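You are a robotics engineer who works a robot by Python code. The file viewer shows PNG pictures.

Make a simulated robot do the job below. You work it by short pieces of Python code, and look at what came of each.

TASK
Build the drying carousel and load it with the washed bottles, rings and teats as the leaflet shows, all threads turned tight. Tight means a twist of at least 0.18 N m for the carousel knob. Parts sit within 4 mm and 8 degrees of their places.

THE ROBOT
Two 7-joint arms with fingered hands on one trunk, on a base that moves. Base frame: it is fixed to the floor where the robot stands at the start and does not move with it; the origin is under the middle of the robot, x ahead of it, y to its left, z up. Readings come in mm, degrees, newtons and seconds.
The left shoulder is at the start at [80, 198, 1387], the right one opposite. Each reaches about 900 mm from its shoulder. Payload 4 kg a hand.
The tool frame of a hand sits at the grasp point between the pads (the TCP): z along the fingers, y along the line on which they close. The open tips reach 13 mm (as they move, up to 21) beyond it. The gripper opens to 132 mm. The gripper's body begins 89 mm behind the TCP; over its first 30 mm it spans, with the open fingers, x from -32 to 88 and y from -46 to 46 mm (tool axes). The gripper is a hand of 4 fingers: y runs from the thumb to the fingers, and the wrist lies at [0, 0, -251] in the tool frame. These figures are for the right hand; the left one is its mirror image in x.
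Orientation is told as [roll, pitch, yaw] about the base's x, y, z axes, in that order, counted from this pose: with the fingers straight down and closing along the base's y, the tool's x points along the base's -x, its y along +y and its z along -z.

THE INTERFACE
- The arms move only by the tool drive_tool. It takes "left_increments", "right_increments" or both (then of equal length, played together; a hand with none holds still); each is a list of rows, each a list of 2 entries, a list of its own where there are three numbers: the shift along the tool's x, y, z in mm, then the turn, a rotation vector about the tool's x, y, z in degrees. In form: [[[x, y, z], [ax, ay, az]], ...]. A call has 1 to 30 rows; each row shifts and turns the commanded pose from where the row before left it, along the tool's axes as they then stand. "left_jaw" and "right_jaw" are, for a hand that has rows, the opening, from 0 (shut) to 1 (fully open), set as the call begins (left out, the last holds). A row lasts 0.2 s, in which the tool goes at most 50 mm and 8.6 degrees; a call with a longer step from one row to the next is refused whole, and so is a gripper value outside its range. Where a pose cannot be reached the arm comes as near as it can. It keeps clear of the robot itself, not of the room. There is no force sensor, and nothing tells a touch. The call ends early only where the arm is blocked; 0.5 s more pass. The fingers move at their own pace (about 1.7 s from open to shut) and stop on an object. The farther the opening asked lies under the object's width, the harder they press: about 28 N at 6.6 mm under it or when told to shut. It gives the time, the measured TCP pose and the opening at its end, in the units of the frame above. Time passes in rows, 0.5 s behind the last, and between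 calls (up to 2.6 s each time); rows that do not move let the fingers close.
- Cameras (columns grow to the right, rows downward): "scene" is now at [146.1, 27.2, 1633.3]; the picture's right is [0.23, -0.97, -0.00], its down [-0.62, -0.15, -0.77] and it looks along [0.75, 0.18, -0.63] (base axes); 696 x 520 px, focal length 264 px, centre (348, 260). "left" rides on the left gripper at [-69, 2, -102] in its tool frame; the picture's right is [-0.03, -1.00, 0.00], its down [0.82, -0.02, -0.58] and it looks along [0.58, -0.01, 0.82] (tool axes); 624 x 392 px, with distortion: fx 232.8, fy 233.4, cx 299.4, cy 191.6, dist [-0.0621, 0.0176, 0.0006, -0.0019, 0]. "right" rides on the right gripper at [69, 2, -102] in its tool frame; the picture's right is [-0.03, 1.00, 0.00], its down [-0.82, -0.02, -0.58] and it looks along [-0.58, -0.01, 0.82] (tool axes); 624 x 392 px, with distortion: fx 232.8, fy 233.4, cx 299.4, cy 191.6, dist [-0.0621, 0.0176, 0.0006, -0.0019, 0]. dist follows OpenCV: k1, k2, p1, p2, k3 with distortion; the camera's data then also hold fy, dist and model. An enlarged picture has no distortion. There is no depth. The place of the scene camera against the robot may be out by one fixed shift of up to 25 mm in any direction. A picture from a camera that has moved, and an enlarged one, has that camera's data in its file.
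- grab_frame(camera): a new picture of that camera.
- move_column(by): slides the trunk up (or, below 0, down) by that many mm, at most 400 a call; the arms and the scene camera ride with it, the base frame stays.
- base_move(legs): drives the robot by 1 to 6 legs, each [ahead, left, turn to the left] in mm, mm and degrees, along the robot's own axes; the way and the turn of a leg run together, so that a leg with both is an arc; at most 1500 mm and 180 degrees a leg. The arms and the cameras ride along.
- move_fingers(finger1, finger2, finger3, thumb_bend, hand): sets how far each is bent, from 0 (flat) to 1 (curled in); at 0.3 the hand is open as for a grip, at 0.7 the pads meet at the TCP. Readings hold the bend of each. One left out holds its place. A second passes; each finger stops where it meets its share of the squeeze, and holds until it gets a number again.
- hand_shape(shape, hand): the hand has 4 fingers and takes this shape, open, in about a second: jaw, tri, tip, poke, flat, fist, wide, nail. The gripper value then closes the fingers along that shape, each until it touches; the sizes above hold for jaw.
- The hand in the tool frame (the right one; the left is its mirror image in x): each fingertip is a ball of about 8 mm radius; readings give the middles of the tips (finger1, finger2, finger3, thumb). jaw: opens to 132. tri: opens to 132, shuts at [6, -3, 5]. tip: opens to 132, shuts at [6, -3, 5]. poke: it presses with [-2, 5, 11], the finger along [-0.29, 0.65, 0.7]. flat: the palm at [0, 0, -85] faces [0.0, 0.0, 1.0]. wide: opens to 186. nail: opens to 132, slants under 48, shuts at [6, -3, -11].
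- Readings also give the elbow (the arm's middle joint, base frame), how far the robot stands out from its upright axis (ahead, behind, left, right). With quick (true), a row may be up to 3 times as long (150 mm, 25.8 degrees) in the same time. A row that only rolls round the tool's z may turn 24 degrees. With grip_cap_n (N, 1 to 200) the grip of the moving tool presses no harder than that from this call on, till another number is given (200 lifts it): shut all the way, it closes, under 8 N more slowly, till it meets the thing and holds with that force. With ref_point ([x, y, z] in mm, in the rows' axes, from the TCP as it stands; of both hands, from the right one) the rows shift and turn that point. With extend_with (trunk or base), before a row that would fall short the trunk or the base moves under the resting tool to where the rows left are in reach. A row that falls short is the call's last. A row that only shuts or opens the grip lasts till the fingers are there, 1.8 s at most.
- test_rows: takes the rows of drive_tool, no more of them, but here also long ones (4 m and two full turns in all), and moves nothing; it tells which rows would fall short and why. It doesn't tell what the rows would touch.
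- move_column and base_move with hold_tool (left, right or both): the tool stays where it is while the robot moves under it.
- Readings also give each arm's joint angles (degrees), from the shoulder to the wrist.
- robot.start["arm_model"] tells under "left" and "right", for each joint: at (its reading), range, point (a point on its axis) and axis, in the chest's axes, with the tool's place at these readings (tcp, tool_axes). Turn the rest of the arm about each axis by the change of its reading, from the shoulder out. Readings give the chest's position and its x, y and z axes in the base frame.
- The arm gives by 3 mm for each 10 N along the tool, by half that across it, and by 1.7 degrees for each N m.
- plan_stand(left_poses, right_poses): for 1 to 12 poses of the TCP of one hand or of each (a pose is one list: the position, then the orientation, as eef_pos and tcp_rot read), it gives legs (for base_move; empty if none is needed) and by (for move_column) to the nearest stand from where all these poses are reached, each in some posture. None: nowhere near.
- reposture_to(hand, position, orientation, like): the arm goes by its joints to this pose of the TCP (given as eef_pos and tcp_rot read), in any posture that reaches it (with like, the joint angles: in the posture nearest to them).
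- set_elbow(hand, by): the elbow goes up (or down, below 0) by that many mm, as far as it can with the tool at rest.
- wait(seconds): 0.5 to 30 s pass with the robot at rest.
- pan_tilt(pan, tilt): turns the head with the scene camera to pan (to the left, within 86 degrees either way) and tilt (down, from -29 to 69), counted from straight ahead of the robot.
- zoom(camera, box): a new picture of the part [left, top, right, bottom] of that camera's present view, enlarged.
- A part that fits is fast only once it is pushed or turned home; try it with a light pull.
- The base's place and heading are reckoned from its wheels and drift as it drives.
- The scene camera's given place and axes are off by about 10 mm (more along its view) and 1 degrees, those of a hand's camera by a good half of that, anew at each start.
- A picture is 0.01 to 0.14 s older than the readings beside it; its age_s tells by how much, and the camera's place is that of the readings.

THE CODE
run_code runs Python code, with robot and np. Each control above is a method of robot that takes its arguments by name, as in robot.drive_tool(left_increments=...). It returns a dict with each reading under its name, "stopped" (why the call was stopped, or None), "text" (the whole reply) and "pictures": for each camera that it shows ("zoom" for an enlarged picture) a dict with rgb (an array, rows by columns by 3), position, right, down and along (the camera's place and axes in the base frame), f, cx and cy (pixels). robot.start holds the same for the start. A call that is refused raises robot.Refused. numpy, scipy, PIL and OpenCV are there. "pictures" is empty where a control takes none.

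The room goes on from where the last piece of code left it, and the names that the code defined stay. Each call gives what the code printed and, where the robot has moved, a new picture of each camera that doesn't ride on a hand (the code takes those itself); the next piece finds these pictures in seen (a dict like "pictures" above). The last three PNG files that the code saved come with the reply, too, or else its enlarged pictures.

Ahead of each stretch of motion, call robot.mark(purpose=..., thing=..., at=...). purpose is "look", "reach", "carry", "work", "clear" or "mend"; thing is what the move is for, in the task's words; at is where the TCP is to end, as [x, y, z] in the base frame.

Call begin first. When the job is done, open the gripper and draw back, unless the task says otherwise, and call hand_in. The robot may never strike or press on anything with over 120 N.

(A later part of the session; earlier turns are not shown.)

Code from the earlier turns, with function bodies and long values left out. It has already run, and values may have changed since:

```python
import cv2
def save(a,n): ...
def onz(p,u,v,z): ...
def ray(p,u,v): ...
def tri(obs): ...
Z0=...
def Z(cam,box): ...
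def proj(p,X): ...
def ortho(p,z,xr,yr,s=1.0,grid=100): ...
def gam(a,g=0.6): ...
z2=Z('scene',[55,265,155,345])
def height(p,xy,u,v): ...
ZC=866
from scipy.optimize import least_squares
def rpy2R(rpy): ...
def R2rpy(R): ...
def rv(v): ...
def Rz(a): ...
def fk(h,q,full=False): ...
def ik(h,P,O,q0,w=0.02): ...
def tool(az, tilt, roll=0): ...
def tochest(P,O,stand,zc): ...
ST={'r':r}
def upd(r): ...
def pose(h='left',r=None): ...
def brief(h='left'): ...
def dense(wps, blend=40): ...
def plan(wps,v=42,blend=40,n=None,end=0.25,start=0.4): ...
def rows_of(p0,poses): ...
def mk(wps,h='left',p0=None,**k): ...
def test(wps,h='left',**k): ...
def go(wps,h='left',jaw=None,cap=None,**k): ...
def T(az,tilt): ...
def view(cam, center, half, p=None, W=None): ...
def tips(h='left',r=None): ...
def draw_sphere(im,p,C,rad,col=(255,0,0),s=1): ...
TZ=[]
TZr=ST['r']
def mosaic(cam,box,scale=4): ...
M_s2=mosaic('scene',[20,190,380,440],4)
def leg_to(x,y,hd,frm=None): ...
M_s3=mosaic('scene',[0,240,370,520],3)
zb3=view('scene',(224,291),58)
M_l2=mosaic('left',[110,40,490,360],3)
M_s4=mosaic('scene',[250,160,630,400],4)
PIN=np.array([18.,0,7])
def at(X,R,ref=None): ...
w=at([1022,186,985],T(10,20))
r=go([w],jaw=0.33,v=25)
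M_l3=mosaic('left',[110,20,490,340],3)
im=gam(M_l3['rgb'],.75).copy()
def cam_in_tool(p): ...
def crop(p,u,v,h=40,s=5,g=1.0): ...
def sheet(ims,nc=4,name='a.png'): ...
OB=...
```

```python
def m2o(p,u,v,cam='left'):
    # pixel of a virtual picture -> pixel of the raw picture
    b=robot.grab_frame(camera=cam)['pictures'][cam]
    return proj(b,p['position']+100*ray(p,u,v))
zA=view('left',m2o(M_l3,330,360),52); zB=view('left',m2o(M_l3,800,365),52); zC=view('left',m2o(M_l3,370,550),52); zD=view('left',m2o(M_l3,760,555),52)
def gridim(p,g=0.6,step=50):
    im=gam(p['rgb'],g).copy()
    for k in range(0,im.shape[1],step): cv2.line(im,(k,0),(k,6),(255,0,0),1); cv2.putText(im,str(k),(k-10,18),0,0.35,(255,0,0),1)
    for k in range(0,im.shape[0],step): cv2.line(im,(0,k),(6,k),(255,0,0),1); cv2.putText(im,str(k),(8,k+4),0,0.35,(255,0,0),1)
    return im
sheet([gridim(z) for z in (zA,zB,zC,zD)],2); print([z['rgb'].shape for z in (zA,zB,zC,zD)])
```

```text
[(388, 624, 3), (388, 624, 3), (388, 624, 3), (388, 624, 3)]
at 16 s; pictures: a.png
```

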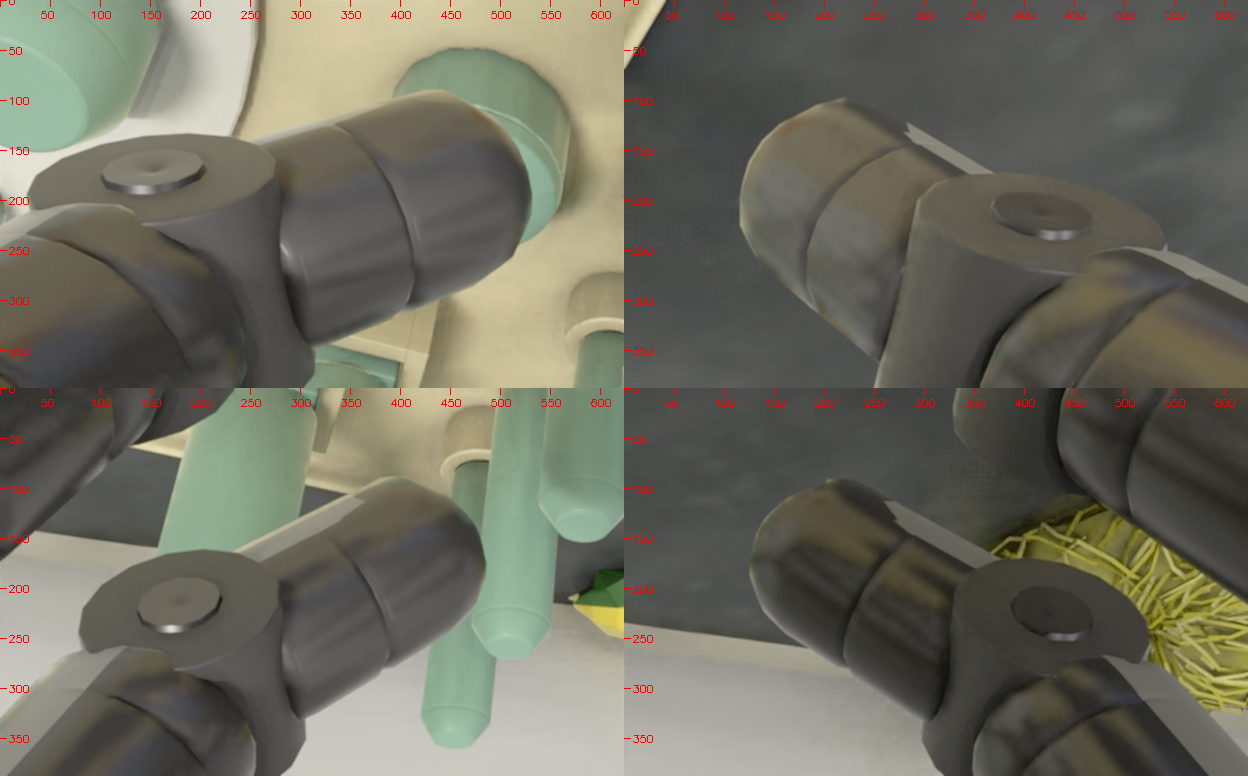

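```python
C0=np.array([-69.,2,-102])
A0=np.array([[-0.0255,-0.9997,0.0],[0.8160,-0.0208,-0.5777],[0.5775,-0.0147,0.8163]]).T   # columns right,down,along in tool
U,_,Vt=np.linalg.svd(A0); A0=U@Vt
def Acam(p): 
    U,_,Vt=np.linalg.svd(np.array([p['right'],p['down'],p['along']]).T); return U@Vt
def tcp_of(p):
    R=Acam(p)@A0.T; return p['position']-R@C0,R
CAL={'dp':np.zeros(3),'dw':np.zeros(3)}
def fix(p,dp=None,dw=None):
    dp=CAL['dp'] if dp is None else dp; dw=CAL['dw'] if dw is None else dw
    P,R=tcp_of(p); A=R@A0@rv(dw); q=dict(p); q.update(position=P+R@(C0+dp),right=A[:,0],down=A[:,1],along=A[:,2],P=P,R=R); return q
ft=np.array(M_l3['r']['left_fingertips'])
tipobs=[(zA,438,187,0),(zC,405,172,1),(zD,207,172,2),(zB,208,198,3)]
capobs=[(zA,153,167,0),(zC,179,213,1),(zD,428,221,2),(zB,418,211,3)]
OB={'p1':[(M_l2,914.5,182.5),(M_l3,558,437)],'p2':[(M_l2,850,271),(M_l3,506,521.5)],'p3':[(M_l2,798.5,342),(M_l3,467.5,583.5)],'p4':[(M_l2,757.5,397),(M_l3,440.5,630)],
'bigL':[(M_l2,597,147),(M_l3,168,306)],'smL':[(M_l2,521,224),(M_l3,120,378)]}
keys=list(OB); X0=np.array([tri(OB[k])[0] for k in keys])
def res(x):
    dp,dw,dy,cap,dP,dW=x[:3],x[3:6],x[6],x[7:10],x[10:13],x[13:16]; X=x[16:].reshape(-1,3); o=[]
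    for z,u,v,i in tipobs:
        q=fix(z,dp,dw); t=np.array([18*np.sign(ft[i,0]),ft[i,1]-np.sign(ft[i,1])*dy,5]); o+=list((proj(q,q['P']+q['R']@t)-[u,v])/5)
    for z,u,v,i in capobs:
        q=fix(z,dp,dw); t=np.array([18*np.sign(ft[i,0])+cap[0],ft[i,1]+np.sign(ft[i,1])*cap[1],cap[2]]); o+=list((proj(q,q['P']+q['R']@t)-[u,v])/3)
    for k,Xk in zip(keys,X):
        for p,u,v in OB[k]:
            Xq=Xk if p is M_l3 else p['position']+rv(dW)@(Xk-p['position'])+dP
            o+=list((proj(fix(p,dp,dw),Xq)-[u,v])/1)
    o+=list(dp/6)+list(dw/0.6)+list(dP/0.8)+list(dW/0.15)+[(cap[0]+10.5)/1.5]+list((X[:4,2]-X[:4,2].mean())/0.2)
    return np.array(o)
s=least_squares(res,np.r_[np.zeros(7),-10,15,-10,np.zeros(6),X0.ravel()])
sd=np.sqrt(np.diag(np.linalg.inv(s.jac.T@s.jac)))
print('dp',s.x[:3],sd[:3],'dw',s.x[3:6],sd[3:6],'dy',s.x[6],'cap',s.x[7:10],s.x[10:16]); print(s.x[16:].reshape(-1,3),sd[16:19]); print(s.fun.round(1))
CAL['dp'],CAL['dw']=s.x[:3].copy(),s.x[3:6].copy()
```

```text
dp [ 6.82 -4.59 -2.17] [0.86 0.74 1.5 ] dw [ 1.01 -1.1  -0.21] [0.32 0.33 0.13] dy -0.5587485275620055 cap [ -7.48  14.6  -12.15] [-0.73 -0.99 -1.04 -0.24  0.21 -0.09]
[[1044.29  192.14  939.79]
 [1085.23  183.04  939.8 ]
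 [1126.34  173.91  939.75]
 [1165.97  165.41  939.69]
 [1060.23   77.66  895.8 ]
 [1110.22   43.48  881.16]] [2.01 0.53 1.82]
[-3.   1.5 -2.  -1.5 -1.1 -0.6 -3.8  0.7  1.8  4.7  0.6 -1.9 -7.4  0.4
  8.7 -3.6 -0.2  0.6  0.2 -0.6 -0.1  0.6  0.2 -0.7  0.1 -0.  -0.1  0.
  1.4  0.2 -1.1  0.3 -0.2 -0.5  0.1  0.3 -0.1 -0.2  0.1  0.2  1.1 -0.8
 -0.4  1.7 -1.8 -0.4 -0.9 -1.2 -1.3 -1.6  1.4 -0.6  2.   0.2  0.2 -0.
 -0.4]
at 16 s; pictures: none, as the robot has not moved
```

```python
ft0=np.array(TZr['left_fingertips'])
tipobs2=[(TZ[0],270,122,0),(TZ[1],288,165,1),(TZ[2],340,155,2),(TZ[3],355,122,3)]
def res(x):
    dp,dw,dy,dP,dW,dy0,dz0=x[:3],x[3:6],x[6],x[7:10],x[10:13],x[13],x[14]; X=x[15:].reshape(-1,3); o=[]
    for z,u,v,i in tipobs:
        q=fix(z,dp,dw); t=np.array([18*np.sign(ft[i,0]),ft[i,1]-np.sign(ft[i,1])*dy,5]); o+=list((proj(q,q['P']+q['R']@t)-[u,v])/5)
    for z,u,v,i in tipobs2:
        q=fix(z,dp,dw); t=np.array([18*np.sign(ft0[i,0]),ft0[i,1]-np.sign(ft0[i,1])*dy0,5+dz0]); o+=list((proj(q,q['P']+q['R']@t)-[u,v])/8)
    for k,Xk in zip(keys,X):
        for p,u,v in OB[k]:
            Xq=Xk if p is M_l3 else p['position']+rv(dW)@(Xk-p['position'])+dP
            o+=list((proj(fix(p,dp,dw),Xq)-[u,v])/1)
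    o+=list(dp/6)+list(dw/0.6)+list(dP/1.0)+list(dW/0.2)+[dy/1.5,dy0/1.5,dz0/1.5]+list((X[:4,2]-X[:4,2].mean())/0.2)
    return np.array(o)
s=least_squares(res,np.r_[np.zeros(15),X0.ravel()])
sd=np.sqrt(np.diag(np.linalg.inv(s.jac.T@s.jac)))
print('dp',s.x[:3],sd[:3],'dw',s.x[3:6],sd[3:6],'dy',s.x[6],s.x[7:15]); print(s.x[15:].reshape(-1,3),sd[15:18]); print(s.fun.round(1))
CAL['dp'],CAL['dw']=s.x[:3].copy(),s.x[3:6].copy(); PEG=s.x[15:].reshape(-1,3)[:4].copy()
print(tcp_of(M_l3)[0],R2rpy(tcp_of(M_l3)[1]))
```

```text
dp [ 6.67 -0.25  3.54] [0.79 0.83 1.23] dw [-0.37  0.27  0.02] [0.35 0.34 0.2 ] dy 0.581994038809989 [-0.05 -0.29 -0.29 -0.1   0.02 -0.03  1.04 -0.86]
[[1047.54  192.82  938.9 ]
 [1089.09  184.67  938.92]
 [1131.13  176.41  938.9 ]
 [1171.96  168.71  938.86]
 [1068.03   79.7   891.13]
 [1119.7    46.26  876.21]] [2.1  0.56 1.89]
[-0.3  0.6  0.3 -0.3  0.4  0.1 -0.3 -0.1  0.4  0.3 -0.7 -0.7 -0.2 -0.4
  0.2  0.1  0.1  0.2 -0.1 -0.2 -0.2  0.3  0.2 -0.4 -0.3 -0.2  0.2  0.1
  0.8  0.1 -0.6  0.1 -0.1 -0.2  0.   0.2 -0.1 -0.1  0.   0.1  1.1 -0.
  0.6 -0.6  0.5  0.  -0.  -0.3 -0.3 -0.5  0.1 -0.2  0.4  0.7 -0.6  0.
  0.1  0.  -0.2]
[1003.15  186.37  985.45] [  -0.1    20.12 -170.24]
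at 16 s; pictures: none, as the robot has not moved
```

```python
t=robot.test_rows(left_increments=[[[0,0,0],[0,0,0]]]); print(t)
print(tips().round(1))
g=robot.grab_frame(camera='left'); print(g['text'],g['taken'])
print(tcp_of(g['pictures']['left'])[0])
print(M_l2['r']['left_eef_pos'],tcp_of(M_l2)[0])
```

```text
{'stopped': None, 'text': 'every row is in reach\nleft fingertips at the last pose, as now bent (base frame): [[994.0, 153.0, 974.0], [1027.0, 159.0, 987.0], [1018.0, 214.0, 987.0], [984.0, 209.0, 974.0]]', 'every row is in reach': '', 'left fingertips at the last pose, as now bent (base frame)': [[994.0, 153.0, 974.0], [1027.0, 159.0, 987.0], [1018.0, 214.0, 987.0], [984.0, 209.0, 974.0]], 'pictures': {}}
[[ 994.2  155.6  974.2]
 [1028.2  161.8  986.8]
 [1018.2  217.   987.1]
 [ 984.8  212.1  974.6]]
taken 
[1003.15  186.37  985.45]
[989.9, 65.8, 1092.1] [ 991.03   64.8  1092.4 ]
at 16 s; pictures: scene
```

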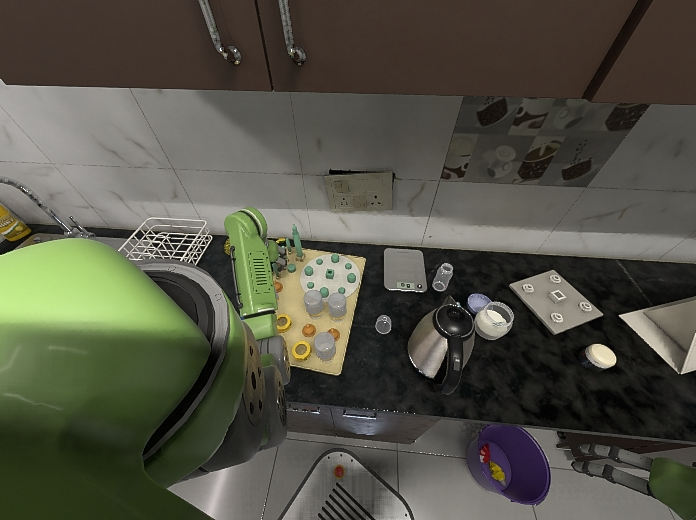

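```python
PIN=np.array([18.,0,5])
def cmd(h='left'):
    t=robot.test_rows(**{h+'_increments':[[[0,0,0],[0,0,0]]]}); tp=np.array(t[h+' fingertips at the last pose, as now bent (base frame)'])
    P,R=pose(h); return tp.mean(0)-R@np.array(ST['r'][h+'_fingertips']).mean(0)
def cur():
    g=robot.grab_frame(camera='left')['pictures']['left']; P,R=tcp_of(g); P2,R2=pose(); return (P+P2)/2,R
def hview(X,half=60):
    b=fix(robot.grab_frame(camera='left')['pictures']['left']); return fix(view('left',proj(b,X),half))
def circ(C,r,n=60,ax=None):
    t=np.linspace(0,2*np.pi,n,endpoint=False)[:,None]
    if ax is None: a,b=np.array([1.,0,0]),np.array([0,1.,0])
    else:
        ax=ax/np.linalg.norm(ax); a=np.cross([0,1.,0],ax); a/=np.linalg.norm(a); b=np.cross(ax,a)
    return np.array(C)+r*(np.cos(t)*a+np.sin(t)*b)
def dots(im,p,pts,col=(255,0,0),s=1,r=1):
    for u,v in np.atleast_2d(proj(p,pts)):
        if abs(u)<1e4 and abs(v)<1e4: cv2.circle(im,(int(round(u*s*8)),int(round(v*s*8))),int(r*8),col,-1,cv2.LINE_AA,3)
def drawtips(im,q,r=None):
    for t in np.array((r or ST['r'])['left_fingertips']): draw_sphere(im,q,q['P']+q['R']@t,8,(0,160,255))
w=at(PEG[0]+[0,0,-13],T(10,20))
P,R=cur(); p0=((P+cmd())/2,R)
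robot.mark(purpose="reach",thing="first peg",at=list(map(float,w[0])))
r=go([(w[0]+[-3,0,25],w[1]),w],p0=p0,v=16); brief()
z=hview(PEG[0]+[0,0,-25],95); print(z['P'],z['P']-w[0],cmd()-w[0])
im=gridim(z,.8); drawtips(im,z); dots(im,z,circ(PEG[0],4.2,20)); dots(im,z,circ(PEG[0]-[0,0,5],7,20)); dots(im,z,circ(PEG[0]-[0,0,62],7,20))
save(cv2.resize(im,None,fx=2,fy=2,interpolation=cv2.INTER_CUBIC),'a.png'); zg1=z
```

```text
rows 7 err [-0.   -2.19  0.06] [ 0.29 -0.05 -0.3 ]
t 17.7 pos [1029.2, 187.4, 924.5] rot [-0.3, 20.1, -170.4] w 43.1 q [49.8, 14.1, 12.6, 83.4, 146.3, 109.4, 50.1] elb [652.6, 95.5, 1091.3] base [331.1, -56.6, -35.3] chestz 1388.0
[1029.71  187.2   925.56] [ 0.51 -2.39  1.12] [ 0.33 -1.87 -0.23]
at 18 s; pictures: scene, a.png
```

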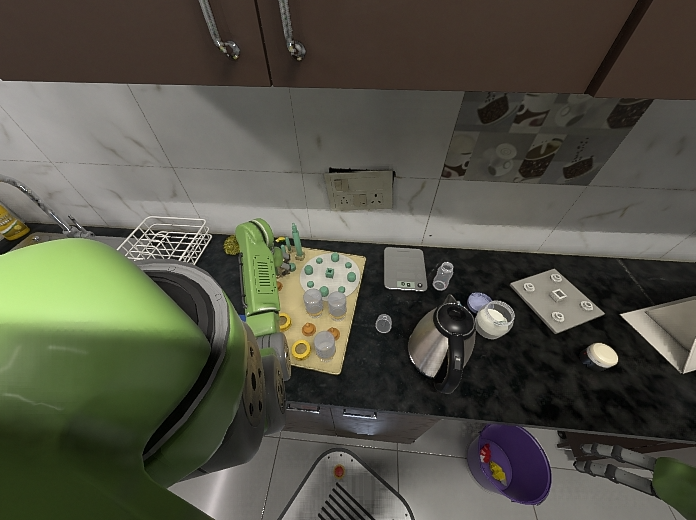

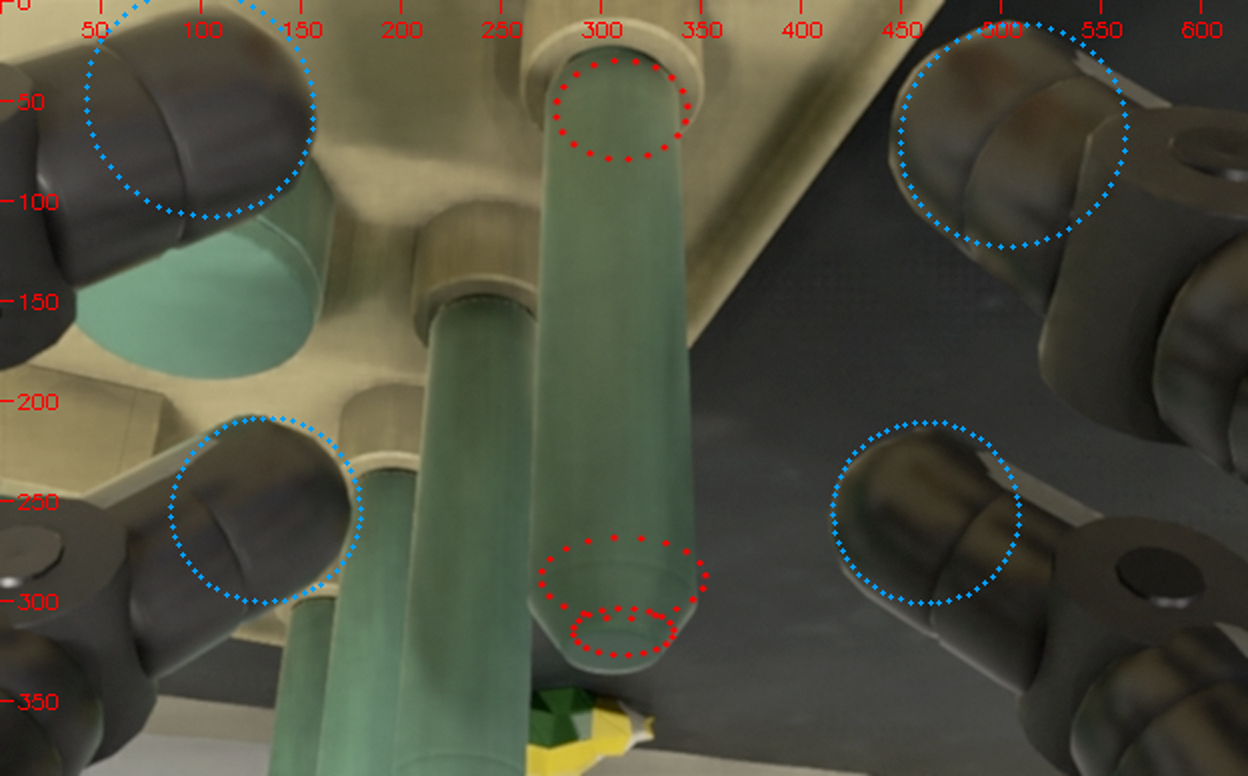

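```python
robot.mark(purpose="reach",thing="first peg",at=list(map(float,w[0])))
r=upd(robot.move_fingers(finger2=0.72,finger3=0.72,hand='left')); brief(); print(r['left_fingertips'],r['left_bend'])
z=hview(PEG[0]+[0,0,-25],95); print(z['P'])
im=gridim(z,.8); drawtips(im,z)
save(cv2.resize(im,None,fx=2,fy=2,interpolation=cv2.INTER_CUBIC),'a.png')
```

```text
t 18.8 pos [1029.0, 187.4, 925.0] rot [-0.3, 20.2, -170.4] w 43.7 q [49.8, 14.1, 12.7, 83.5, 146.3, 109.5, 50.1] elb [652.6, 95.5, 1091.3] base [331.1, -56.6, -35.3] chestz 1388.1
[[-18.7, 29.5, 5.1], [17.8, 12.6, 5.9], [17.8, -12.2, 7.0], [-18.1, -29.8, 4.4]] [0.57, 0.68, 0.68, 0.57]
[1029.49  187.33  926.08]
at 19 s; pictures: scene, a.png
```

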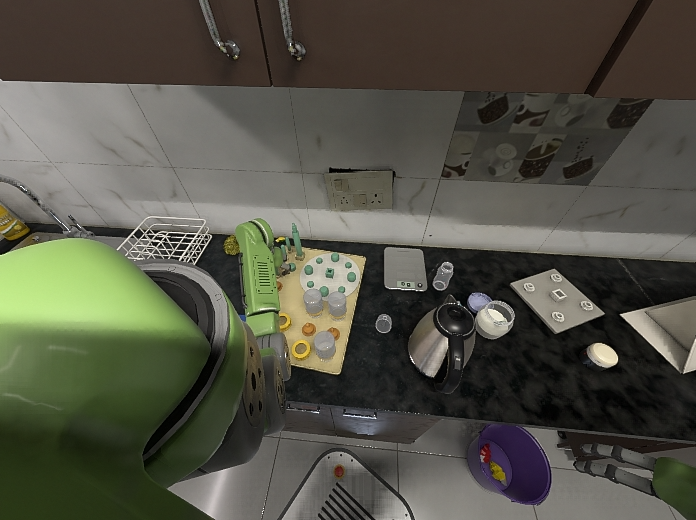

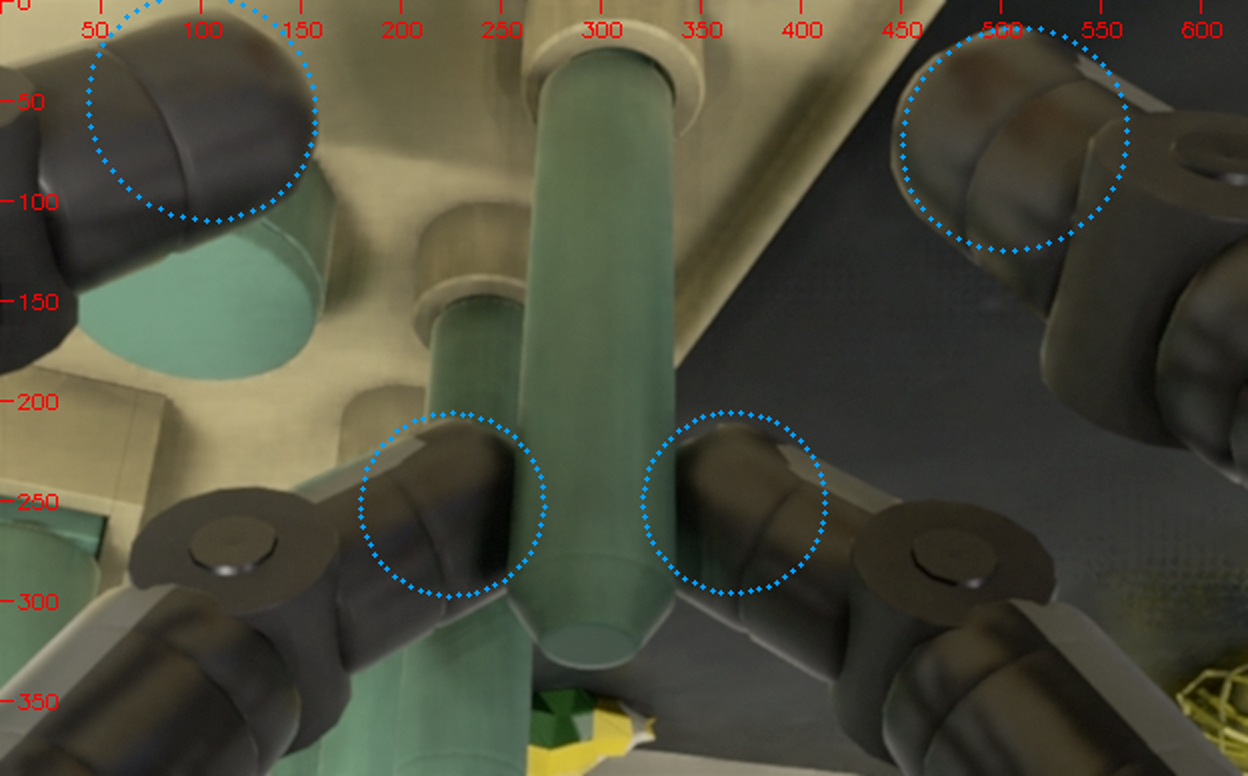

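```python
P,R=cur()
robot.mark(purpose="carry",thing="first peg",at=list(map(float,P+[-40,-20,170])))
w2=(P+[-45,-25,175],R)
r=go([(P+[0,0,45],R),w2],v=32,start=0.25); brief(); print(r['left_fingertips'],r['left_bend'])
P,R=cur()
z=hview(P+R@PIN+[0,0,-28],110); zh1=z
im=gridim(z,.8); 
save(cv2.resize(im,None,fx=2,fy=2,interpolation=cv2.INTER_CUBIC),'a.png')
```

```text
rows 9 err [-1.04  0.63 -1.24] [-0.42  0.17  0.53]
t 21.1 pos [983.2, 163.0, 1099.3] rot [0.3, 20.0, -169.5] w 43.8 q [48.4, 3.7, 44.6, 87.5, 114.5, 156.0, 21.0] elb [665.0, 97.2, 1139.0] base [331.1, -56.6, -35.3] chestz 1394.1
[[-18.7, 29.5, 5.1], [17.8, 12.6, 5.9], [17.8, -12.2, 7.0], [-18.1, -29.8, 4.4]] [0.57, 0.68, 0.68, 0.57]
at 21 s; pictures: scene, a.png
```

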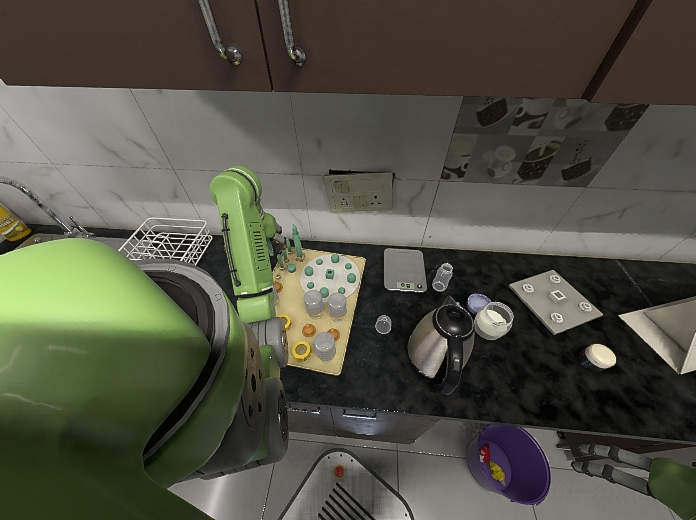

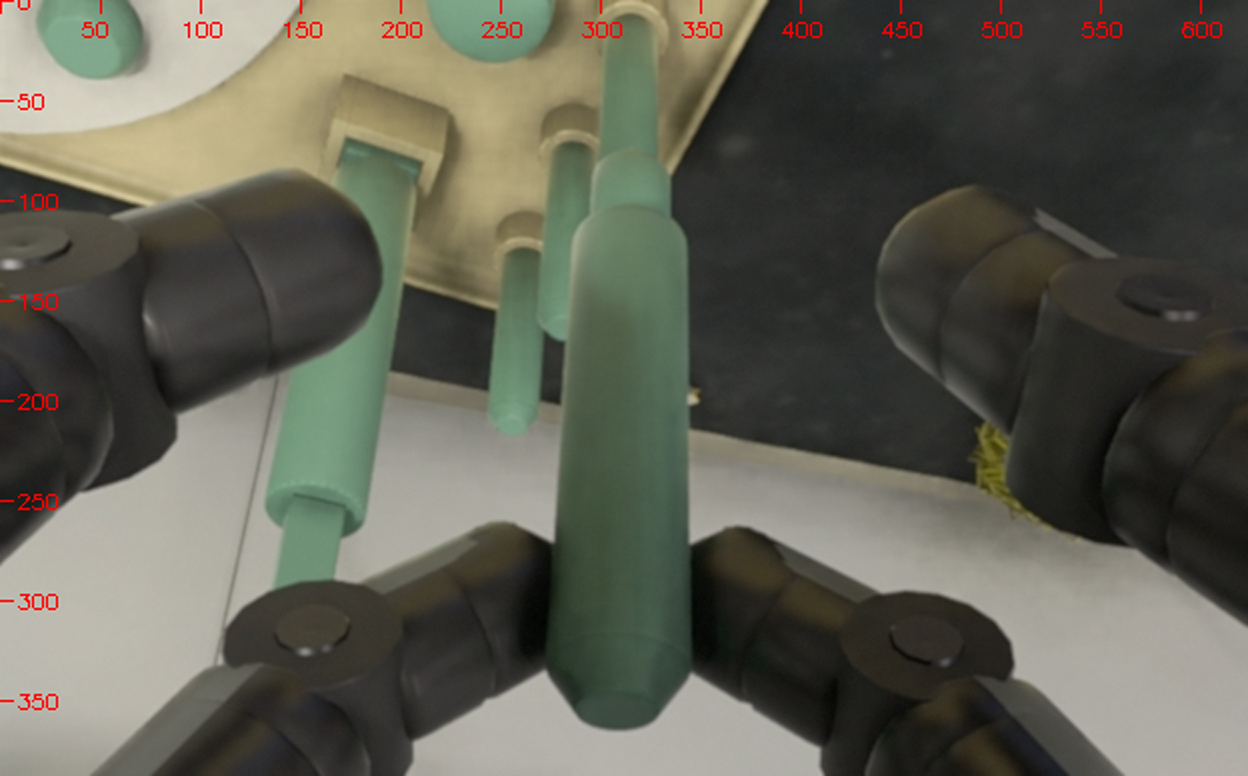

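```python
def sfix(p,hd,c=None):
    c=CAL['s'] if c is None else c
    A=Acam(p); q=dict(p); A2=A@rv(c[6:9]); q.update(position=p['position']+Rz(hd)@c[:3]+A@c[3:6],right=A2[:,0],down=A2[:,1],along=A2[:,2]); return q
st0=[Z0,z2,M_s2]; 
SO={'A':[(M_s2,1154,153),(M_s4,1113,511),(zb3,232,320)],'B':[(M_s2,1201,103),(M_s4,1220,473),(zb3,272,177)],'C':[(M_s2,1285,126),(M_s4,1345,584),(zb3,461,153)],'D':[(M_s2,1241,178),(M_s4,1230,627),(zb3,439,292)],
'T':[(M_s2,874,304),(M_s4,677,508)],'hub':[(M_s2,524,436),(M_s4,319,450),(Z0,433,228),(M_l2,401,105)],'w1':[(M_s2,413,167),(M_s4,374,160),(M_l2,300,705)],'w2':[(M_s2,541,108),(M_s4,501,153)],'w3':[(M_s2,829,163),(M_s4,720,310)],
'p1':[(Z0,263,173),(z2,154,374)]+OB['p1'],'p2':[(Z0,277,152),(z2,158,314)]+OB['p2'],'p3':[(Z0,290,132),(z2,164,257)]+OB['p3'],'p4':[(Z0,303,114),(z2,170,203)]+OB['p4'],
'bigL':OB['bigL']+[(M_s4,234,436),(z2,468,279)],'smL':OB['smL']+[(M_s4,276.5,405),(z2,526,205)],'cap':[(Z0,619,378),(M_s2,804,435),(M_s4,538,638)],'teat':[(Z0,358,355),(M_s2,529,623),(M_s4,233,663)],
'bott':[(M_s2,911,201),(M_s4,786,433)],'lid':[(M_s2,945,256),(M_s4,820,622)]}
sk=list(SO); X0=np.array([tri(SO[k])[0] for k in sk])
def res(x):
    c=x[:9]; d=x[9:12]; X=x[12:].reshape(-1,3); o=[]
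    for k,Xk in zip(sk,X):
        for p,u,v in SO[k]:
            if p is M_l2 or p is M_l3: q=fix(p); Xq=Xk; sg=3
            elif any(p is a for a in st0): q=sfix(p,0,c); Xq=Rz(d[2])@Xk+[d[0],d[1],0]; sg=2
            else: q=sfix(p,-35.3,c); Xq=Xk; sg=2
            o+=list((proj(q,Xq)-[u,v])/(sg*(4 if k=='lid' else 1)))
    return np.r_[o,c[:3]/12,c[3:6]/8,c[6:9]/0.8,d/[8,8,0.6],(X[:4,2]-X[:4,2].mean())/0.3]
s=least_squares(res,np.r_[np.zeros(12),X0.ravel()],loss='soft_l1')
print(s.x[:12],np.abs(s.fun).max(),np.sqrt((s.fun**2).mean())); CAL['s']=s.x[:9].copy()
W={k:X for k,X in zip(sk,s.x[12:].reshape(-1,3))}
for k in W: print(k,W[k])
print([np.linalg.norm(W[a]-W[b]) for a,b in ('AB','BC','CD','DA')])
S4=sfix(seen['scene'],-35.3); S3=sfix(M_s3,-35.3)
sheet([gam(ortho(S4,265,(200,900),(-1000,-100),0.8)),gam(ortho(S3,265,(200,900),(-1000,-100),0.8)),gam(ortho(S4,866,(400,1300),(-1000,-100),0.8))],2)
```

```text
[-4.26 -0.73  7.73  4.55  3.1  -9.46 -0.47 -0.1   0.38 -1.7  -1.96  0.03] 1.433133767289462 0.356254174440468
A [ 991.17 -689.38  888.92]
B [1032.96 -803.34  888.92]
C [ 918.78 -845.83  888.92]
D [ 877.51 -731.31  888.92]
T [ 996.65 -316.12  882.18]
hub [1051.78    0.06  892.97]
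w1 [1232.54  -48.28 1079.14]
w2 [1211.63 -158.59 1101.27]
w3 [1202.13 -383.36  925.39]
p1 [1048.13  192.5   937.89]
p2 [1089.25  184.44  938.64]
p3 [1131.54  176.27  938.43]
p4 [1174.59  168.42  937.29]
bigL [1068.4    79.47  890.11]
smL [1120.52   45.62  875.63]
cap [ 853.52 -180.31  909.31]
teat [835.59  55.35 901.25]
bott [1011.06 -391.79  968.47]
lid [ 765.74 -319.8  1089.93]
[np.float64(121.37472401801224), np.float64(121.828084523448), np.float64(121.72978447386282), np.float64(121.14481666456193)]
at 21 s; pictures: a.png
```

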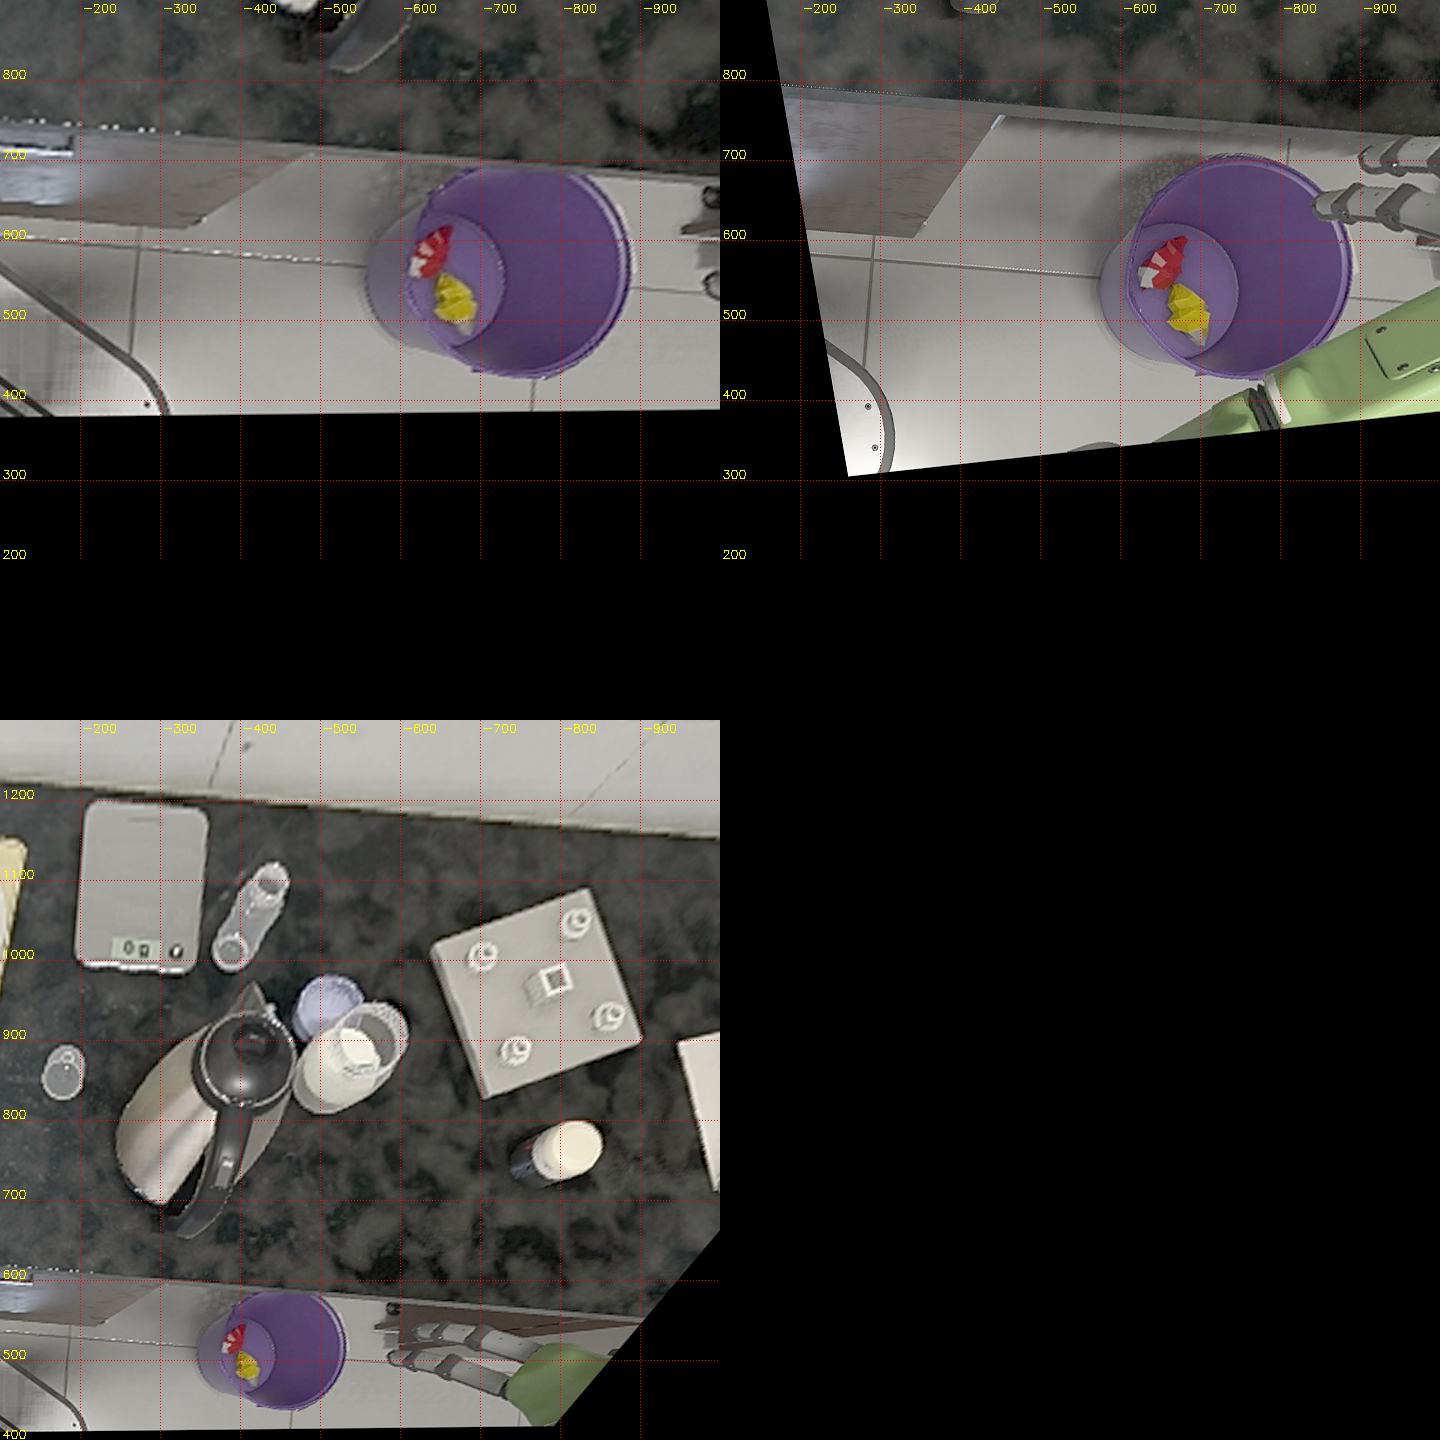

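```python
STC=(318,-372,-70); STT=(335,-60,-35)
def ride(P,R,frm,to):
    # pose that, riding from stand frm to stand to, becomes (P,R)
    D=Rz(frm[2]-to[2]); return D@(np.array(P,float)-[to[0],to[1],0])+[frm[0],frm[1],0],D@R
def here(): return ST['r']['robot x, y, heading']
hov=at(W['B']+[-45,35,215],T(-52,20))
wT=ride(*hov,here(),STC); print(hov[0],wT[0],R2rpy(wT[1]))
robot.mark(purpose="carry",thing="first peg",at=list(map(float,hov[0])))
r=go([wT],v=40); brief()
```

```text
[ 976.49 -753.66 1102.46] [1089.74    4.49 1102.46] [  0.   20.  162.7]
rows 8 err [ 3.06 -1.19 -0.46] [-0.03 -0.1   0.1 ]
t 23.2 pos [1092.8, 3.3, 1102.0] rot [0.0, 20.1, 162.8] w 43.8 q [31.7, 26.3, 29.8, 71.2, 132.9, 137.3, 26.4] elb [742.7, 45.3, 1183.7] base [331.1, -56.6, -35.3] chestz 1398.1
at 23 s; pictures: scene
```

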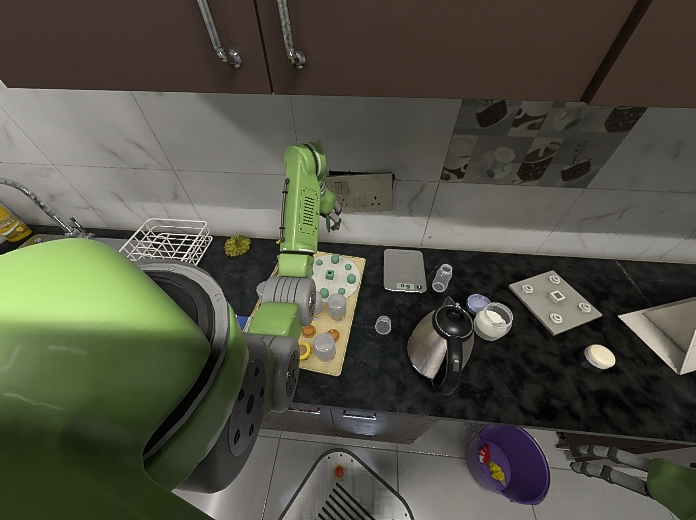

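```python
def drive(to,mid_back=6):
    h=here(); mid=((h[0]+to[0])/2-mid_back,(h[1]+to[1])/2,(h[2]+to[2])/2)
    legs=[leg_to(*mid),leg_to(*to,frm=mid)]
    t0=ST['r']['time']; r=upd(robot.base_move(legs=legs)); print(legs,'took',r['time']-t0); brief(); return r
r=drive(STC)
zs=view('scene',proj(sfix(robot.grab_frame(camera='scene')['pictures']['scene'],here()[2]),W['B']+[-60,30,40]),70)
M_l4=mosaic('left',[170,0,430,250],4)
im=M_l4['rgb'].copy(); q=fix(M_l4)
for k in 'ABCD': dots(im,q,circ(W[k],5,16))
save(zs['rgb'],'a.png'); save(im,'b.png')
```

```text
[[100.9, -122.7, -17.35], [138.6, -76.4, -17.35]] took 3.1000000000000014
t 26.3 pos [978.4, -758.4, 1102.0] rot [-0.2, 20.2, 127.8] w 44.0 q [31.8, 26.2, 29.8, 71.4, 132.9, 137.3, 26.4] elb [714.5, -522.4, 1180.5] base [320.3, -370.6, -69.7] chestz 1397.1
at 26 s; pictures: scene, a.png, b.png
```

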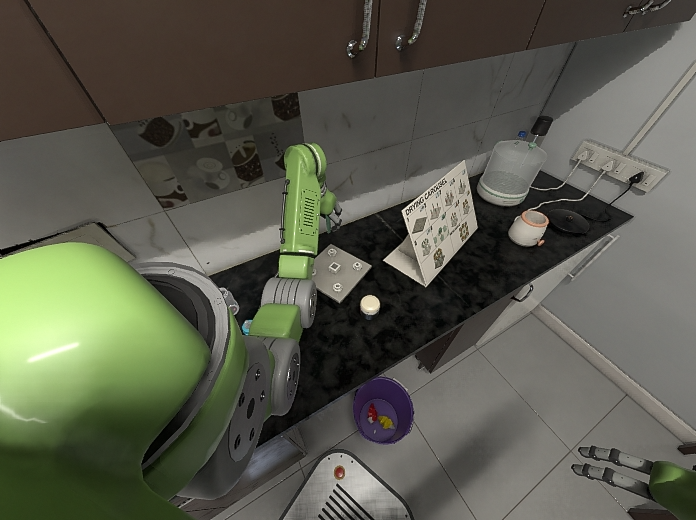

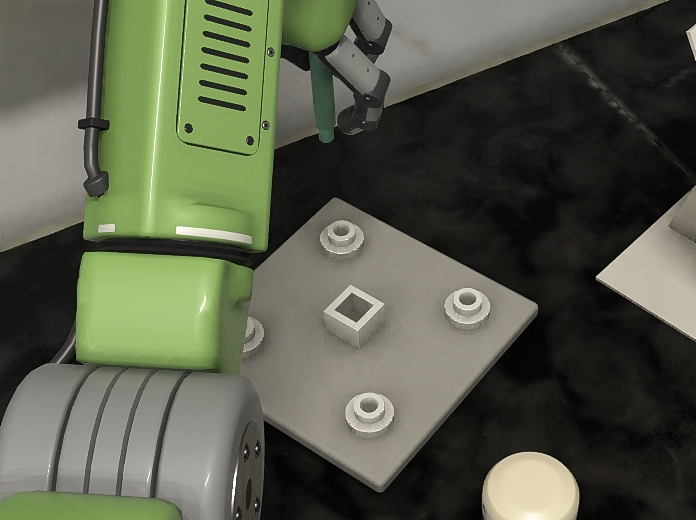

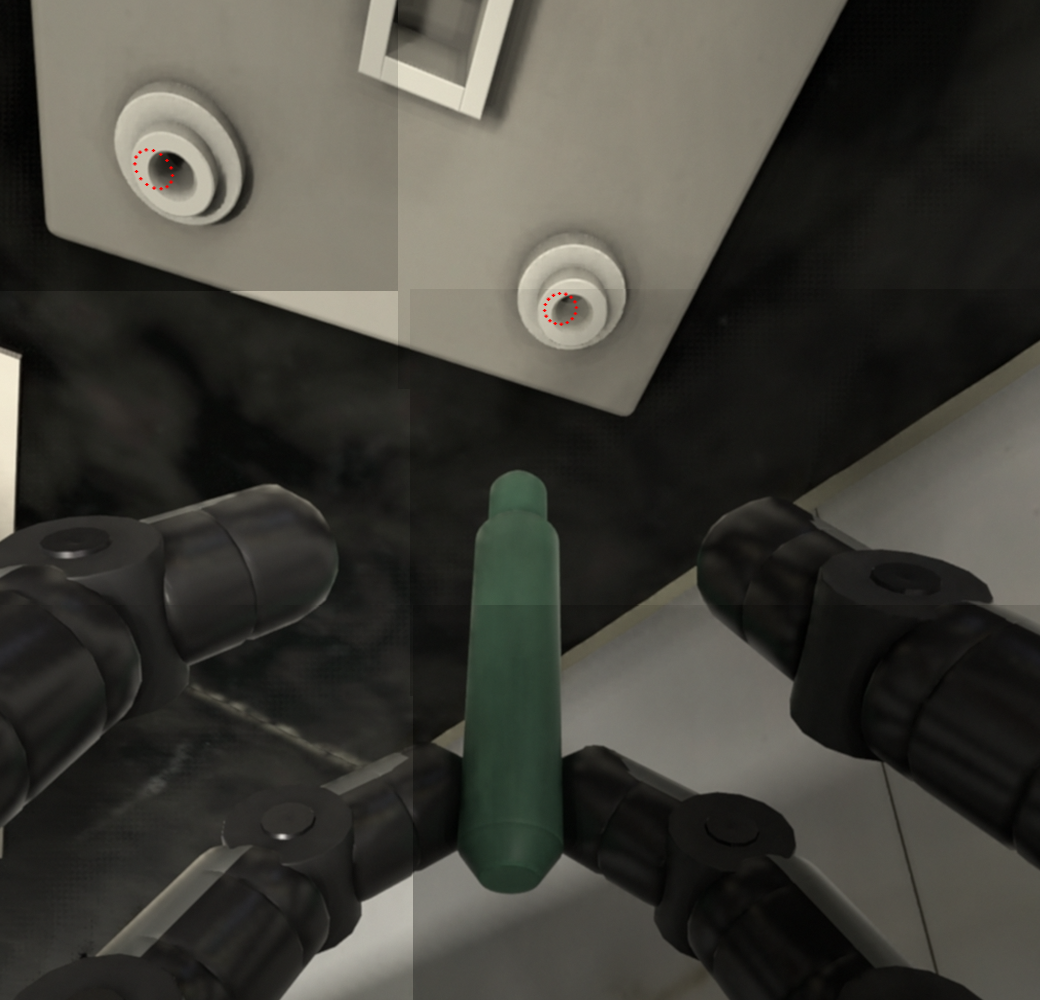

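```python
Ml=mosaic('scene',[395,155,485,290],6)
src=np.float32([[(402-395)*6,(211-155)*6],[(465-395)*6,(160-155)*6],[(478-395)*6,(226-155)*6],[(427-395)*6,(286-155)*6]])
H=cv2.getPerspectiveTransform(src,np.float32([[20,20],[1380,20],[1380,1080],[20,1080]]))
save(cv2.warpPerspective(Ml['rgb'],H,(1400,1100),flags=cv2.INTER_CUBIC),'a.png')
```

```text
at 26 s; pictures: a.png
```

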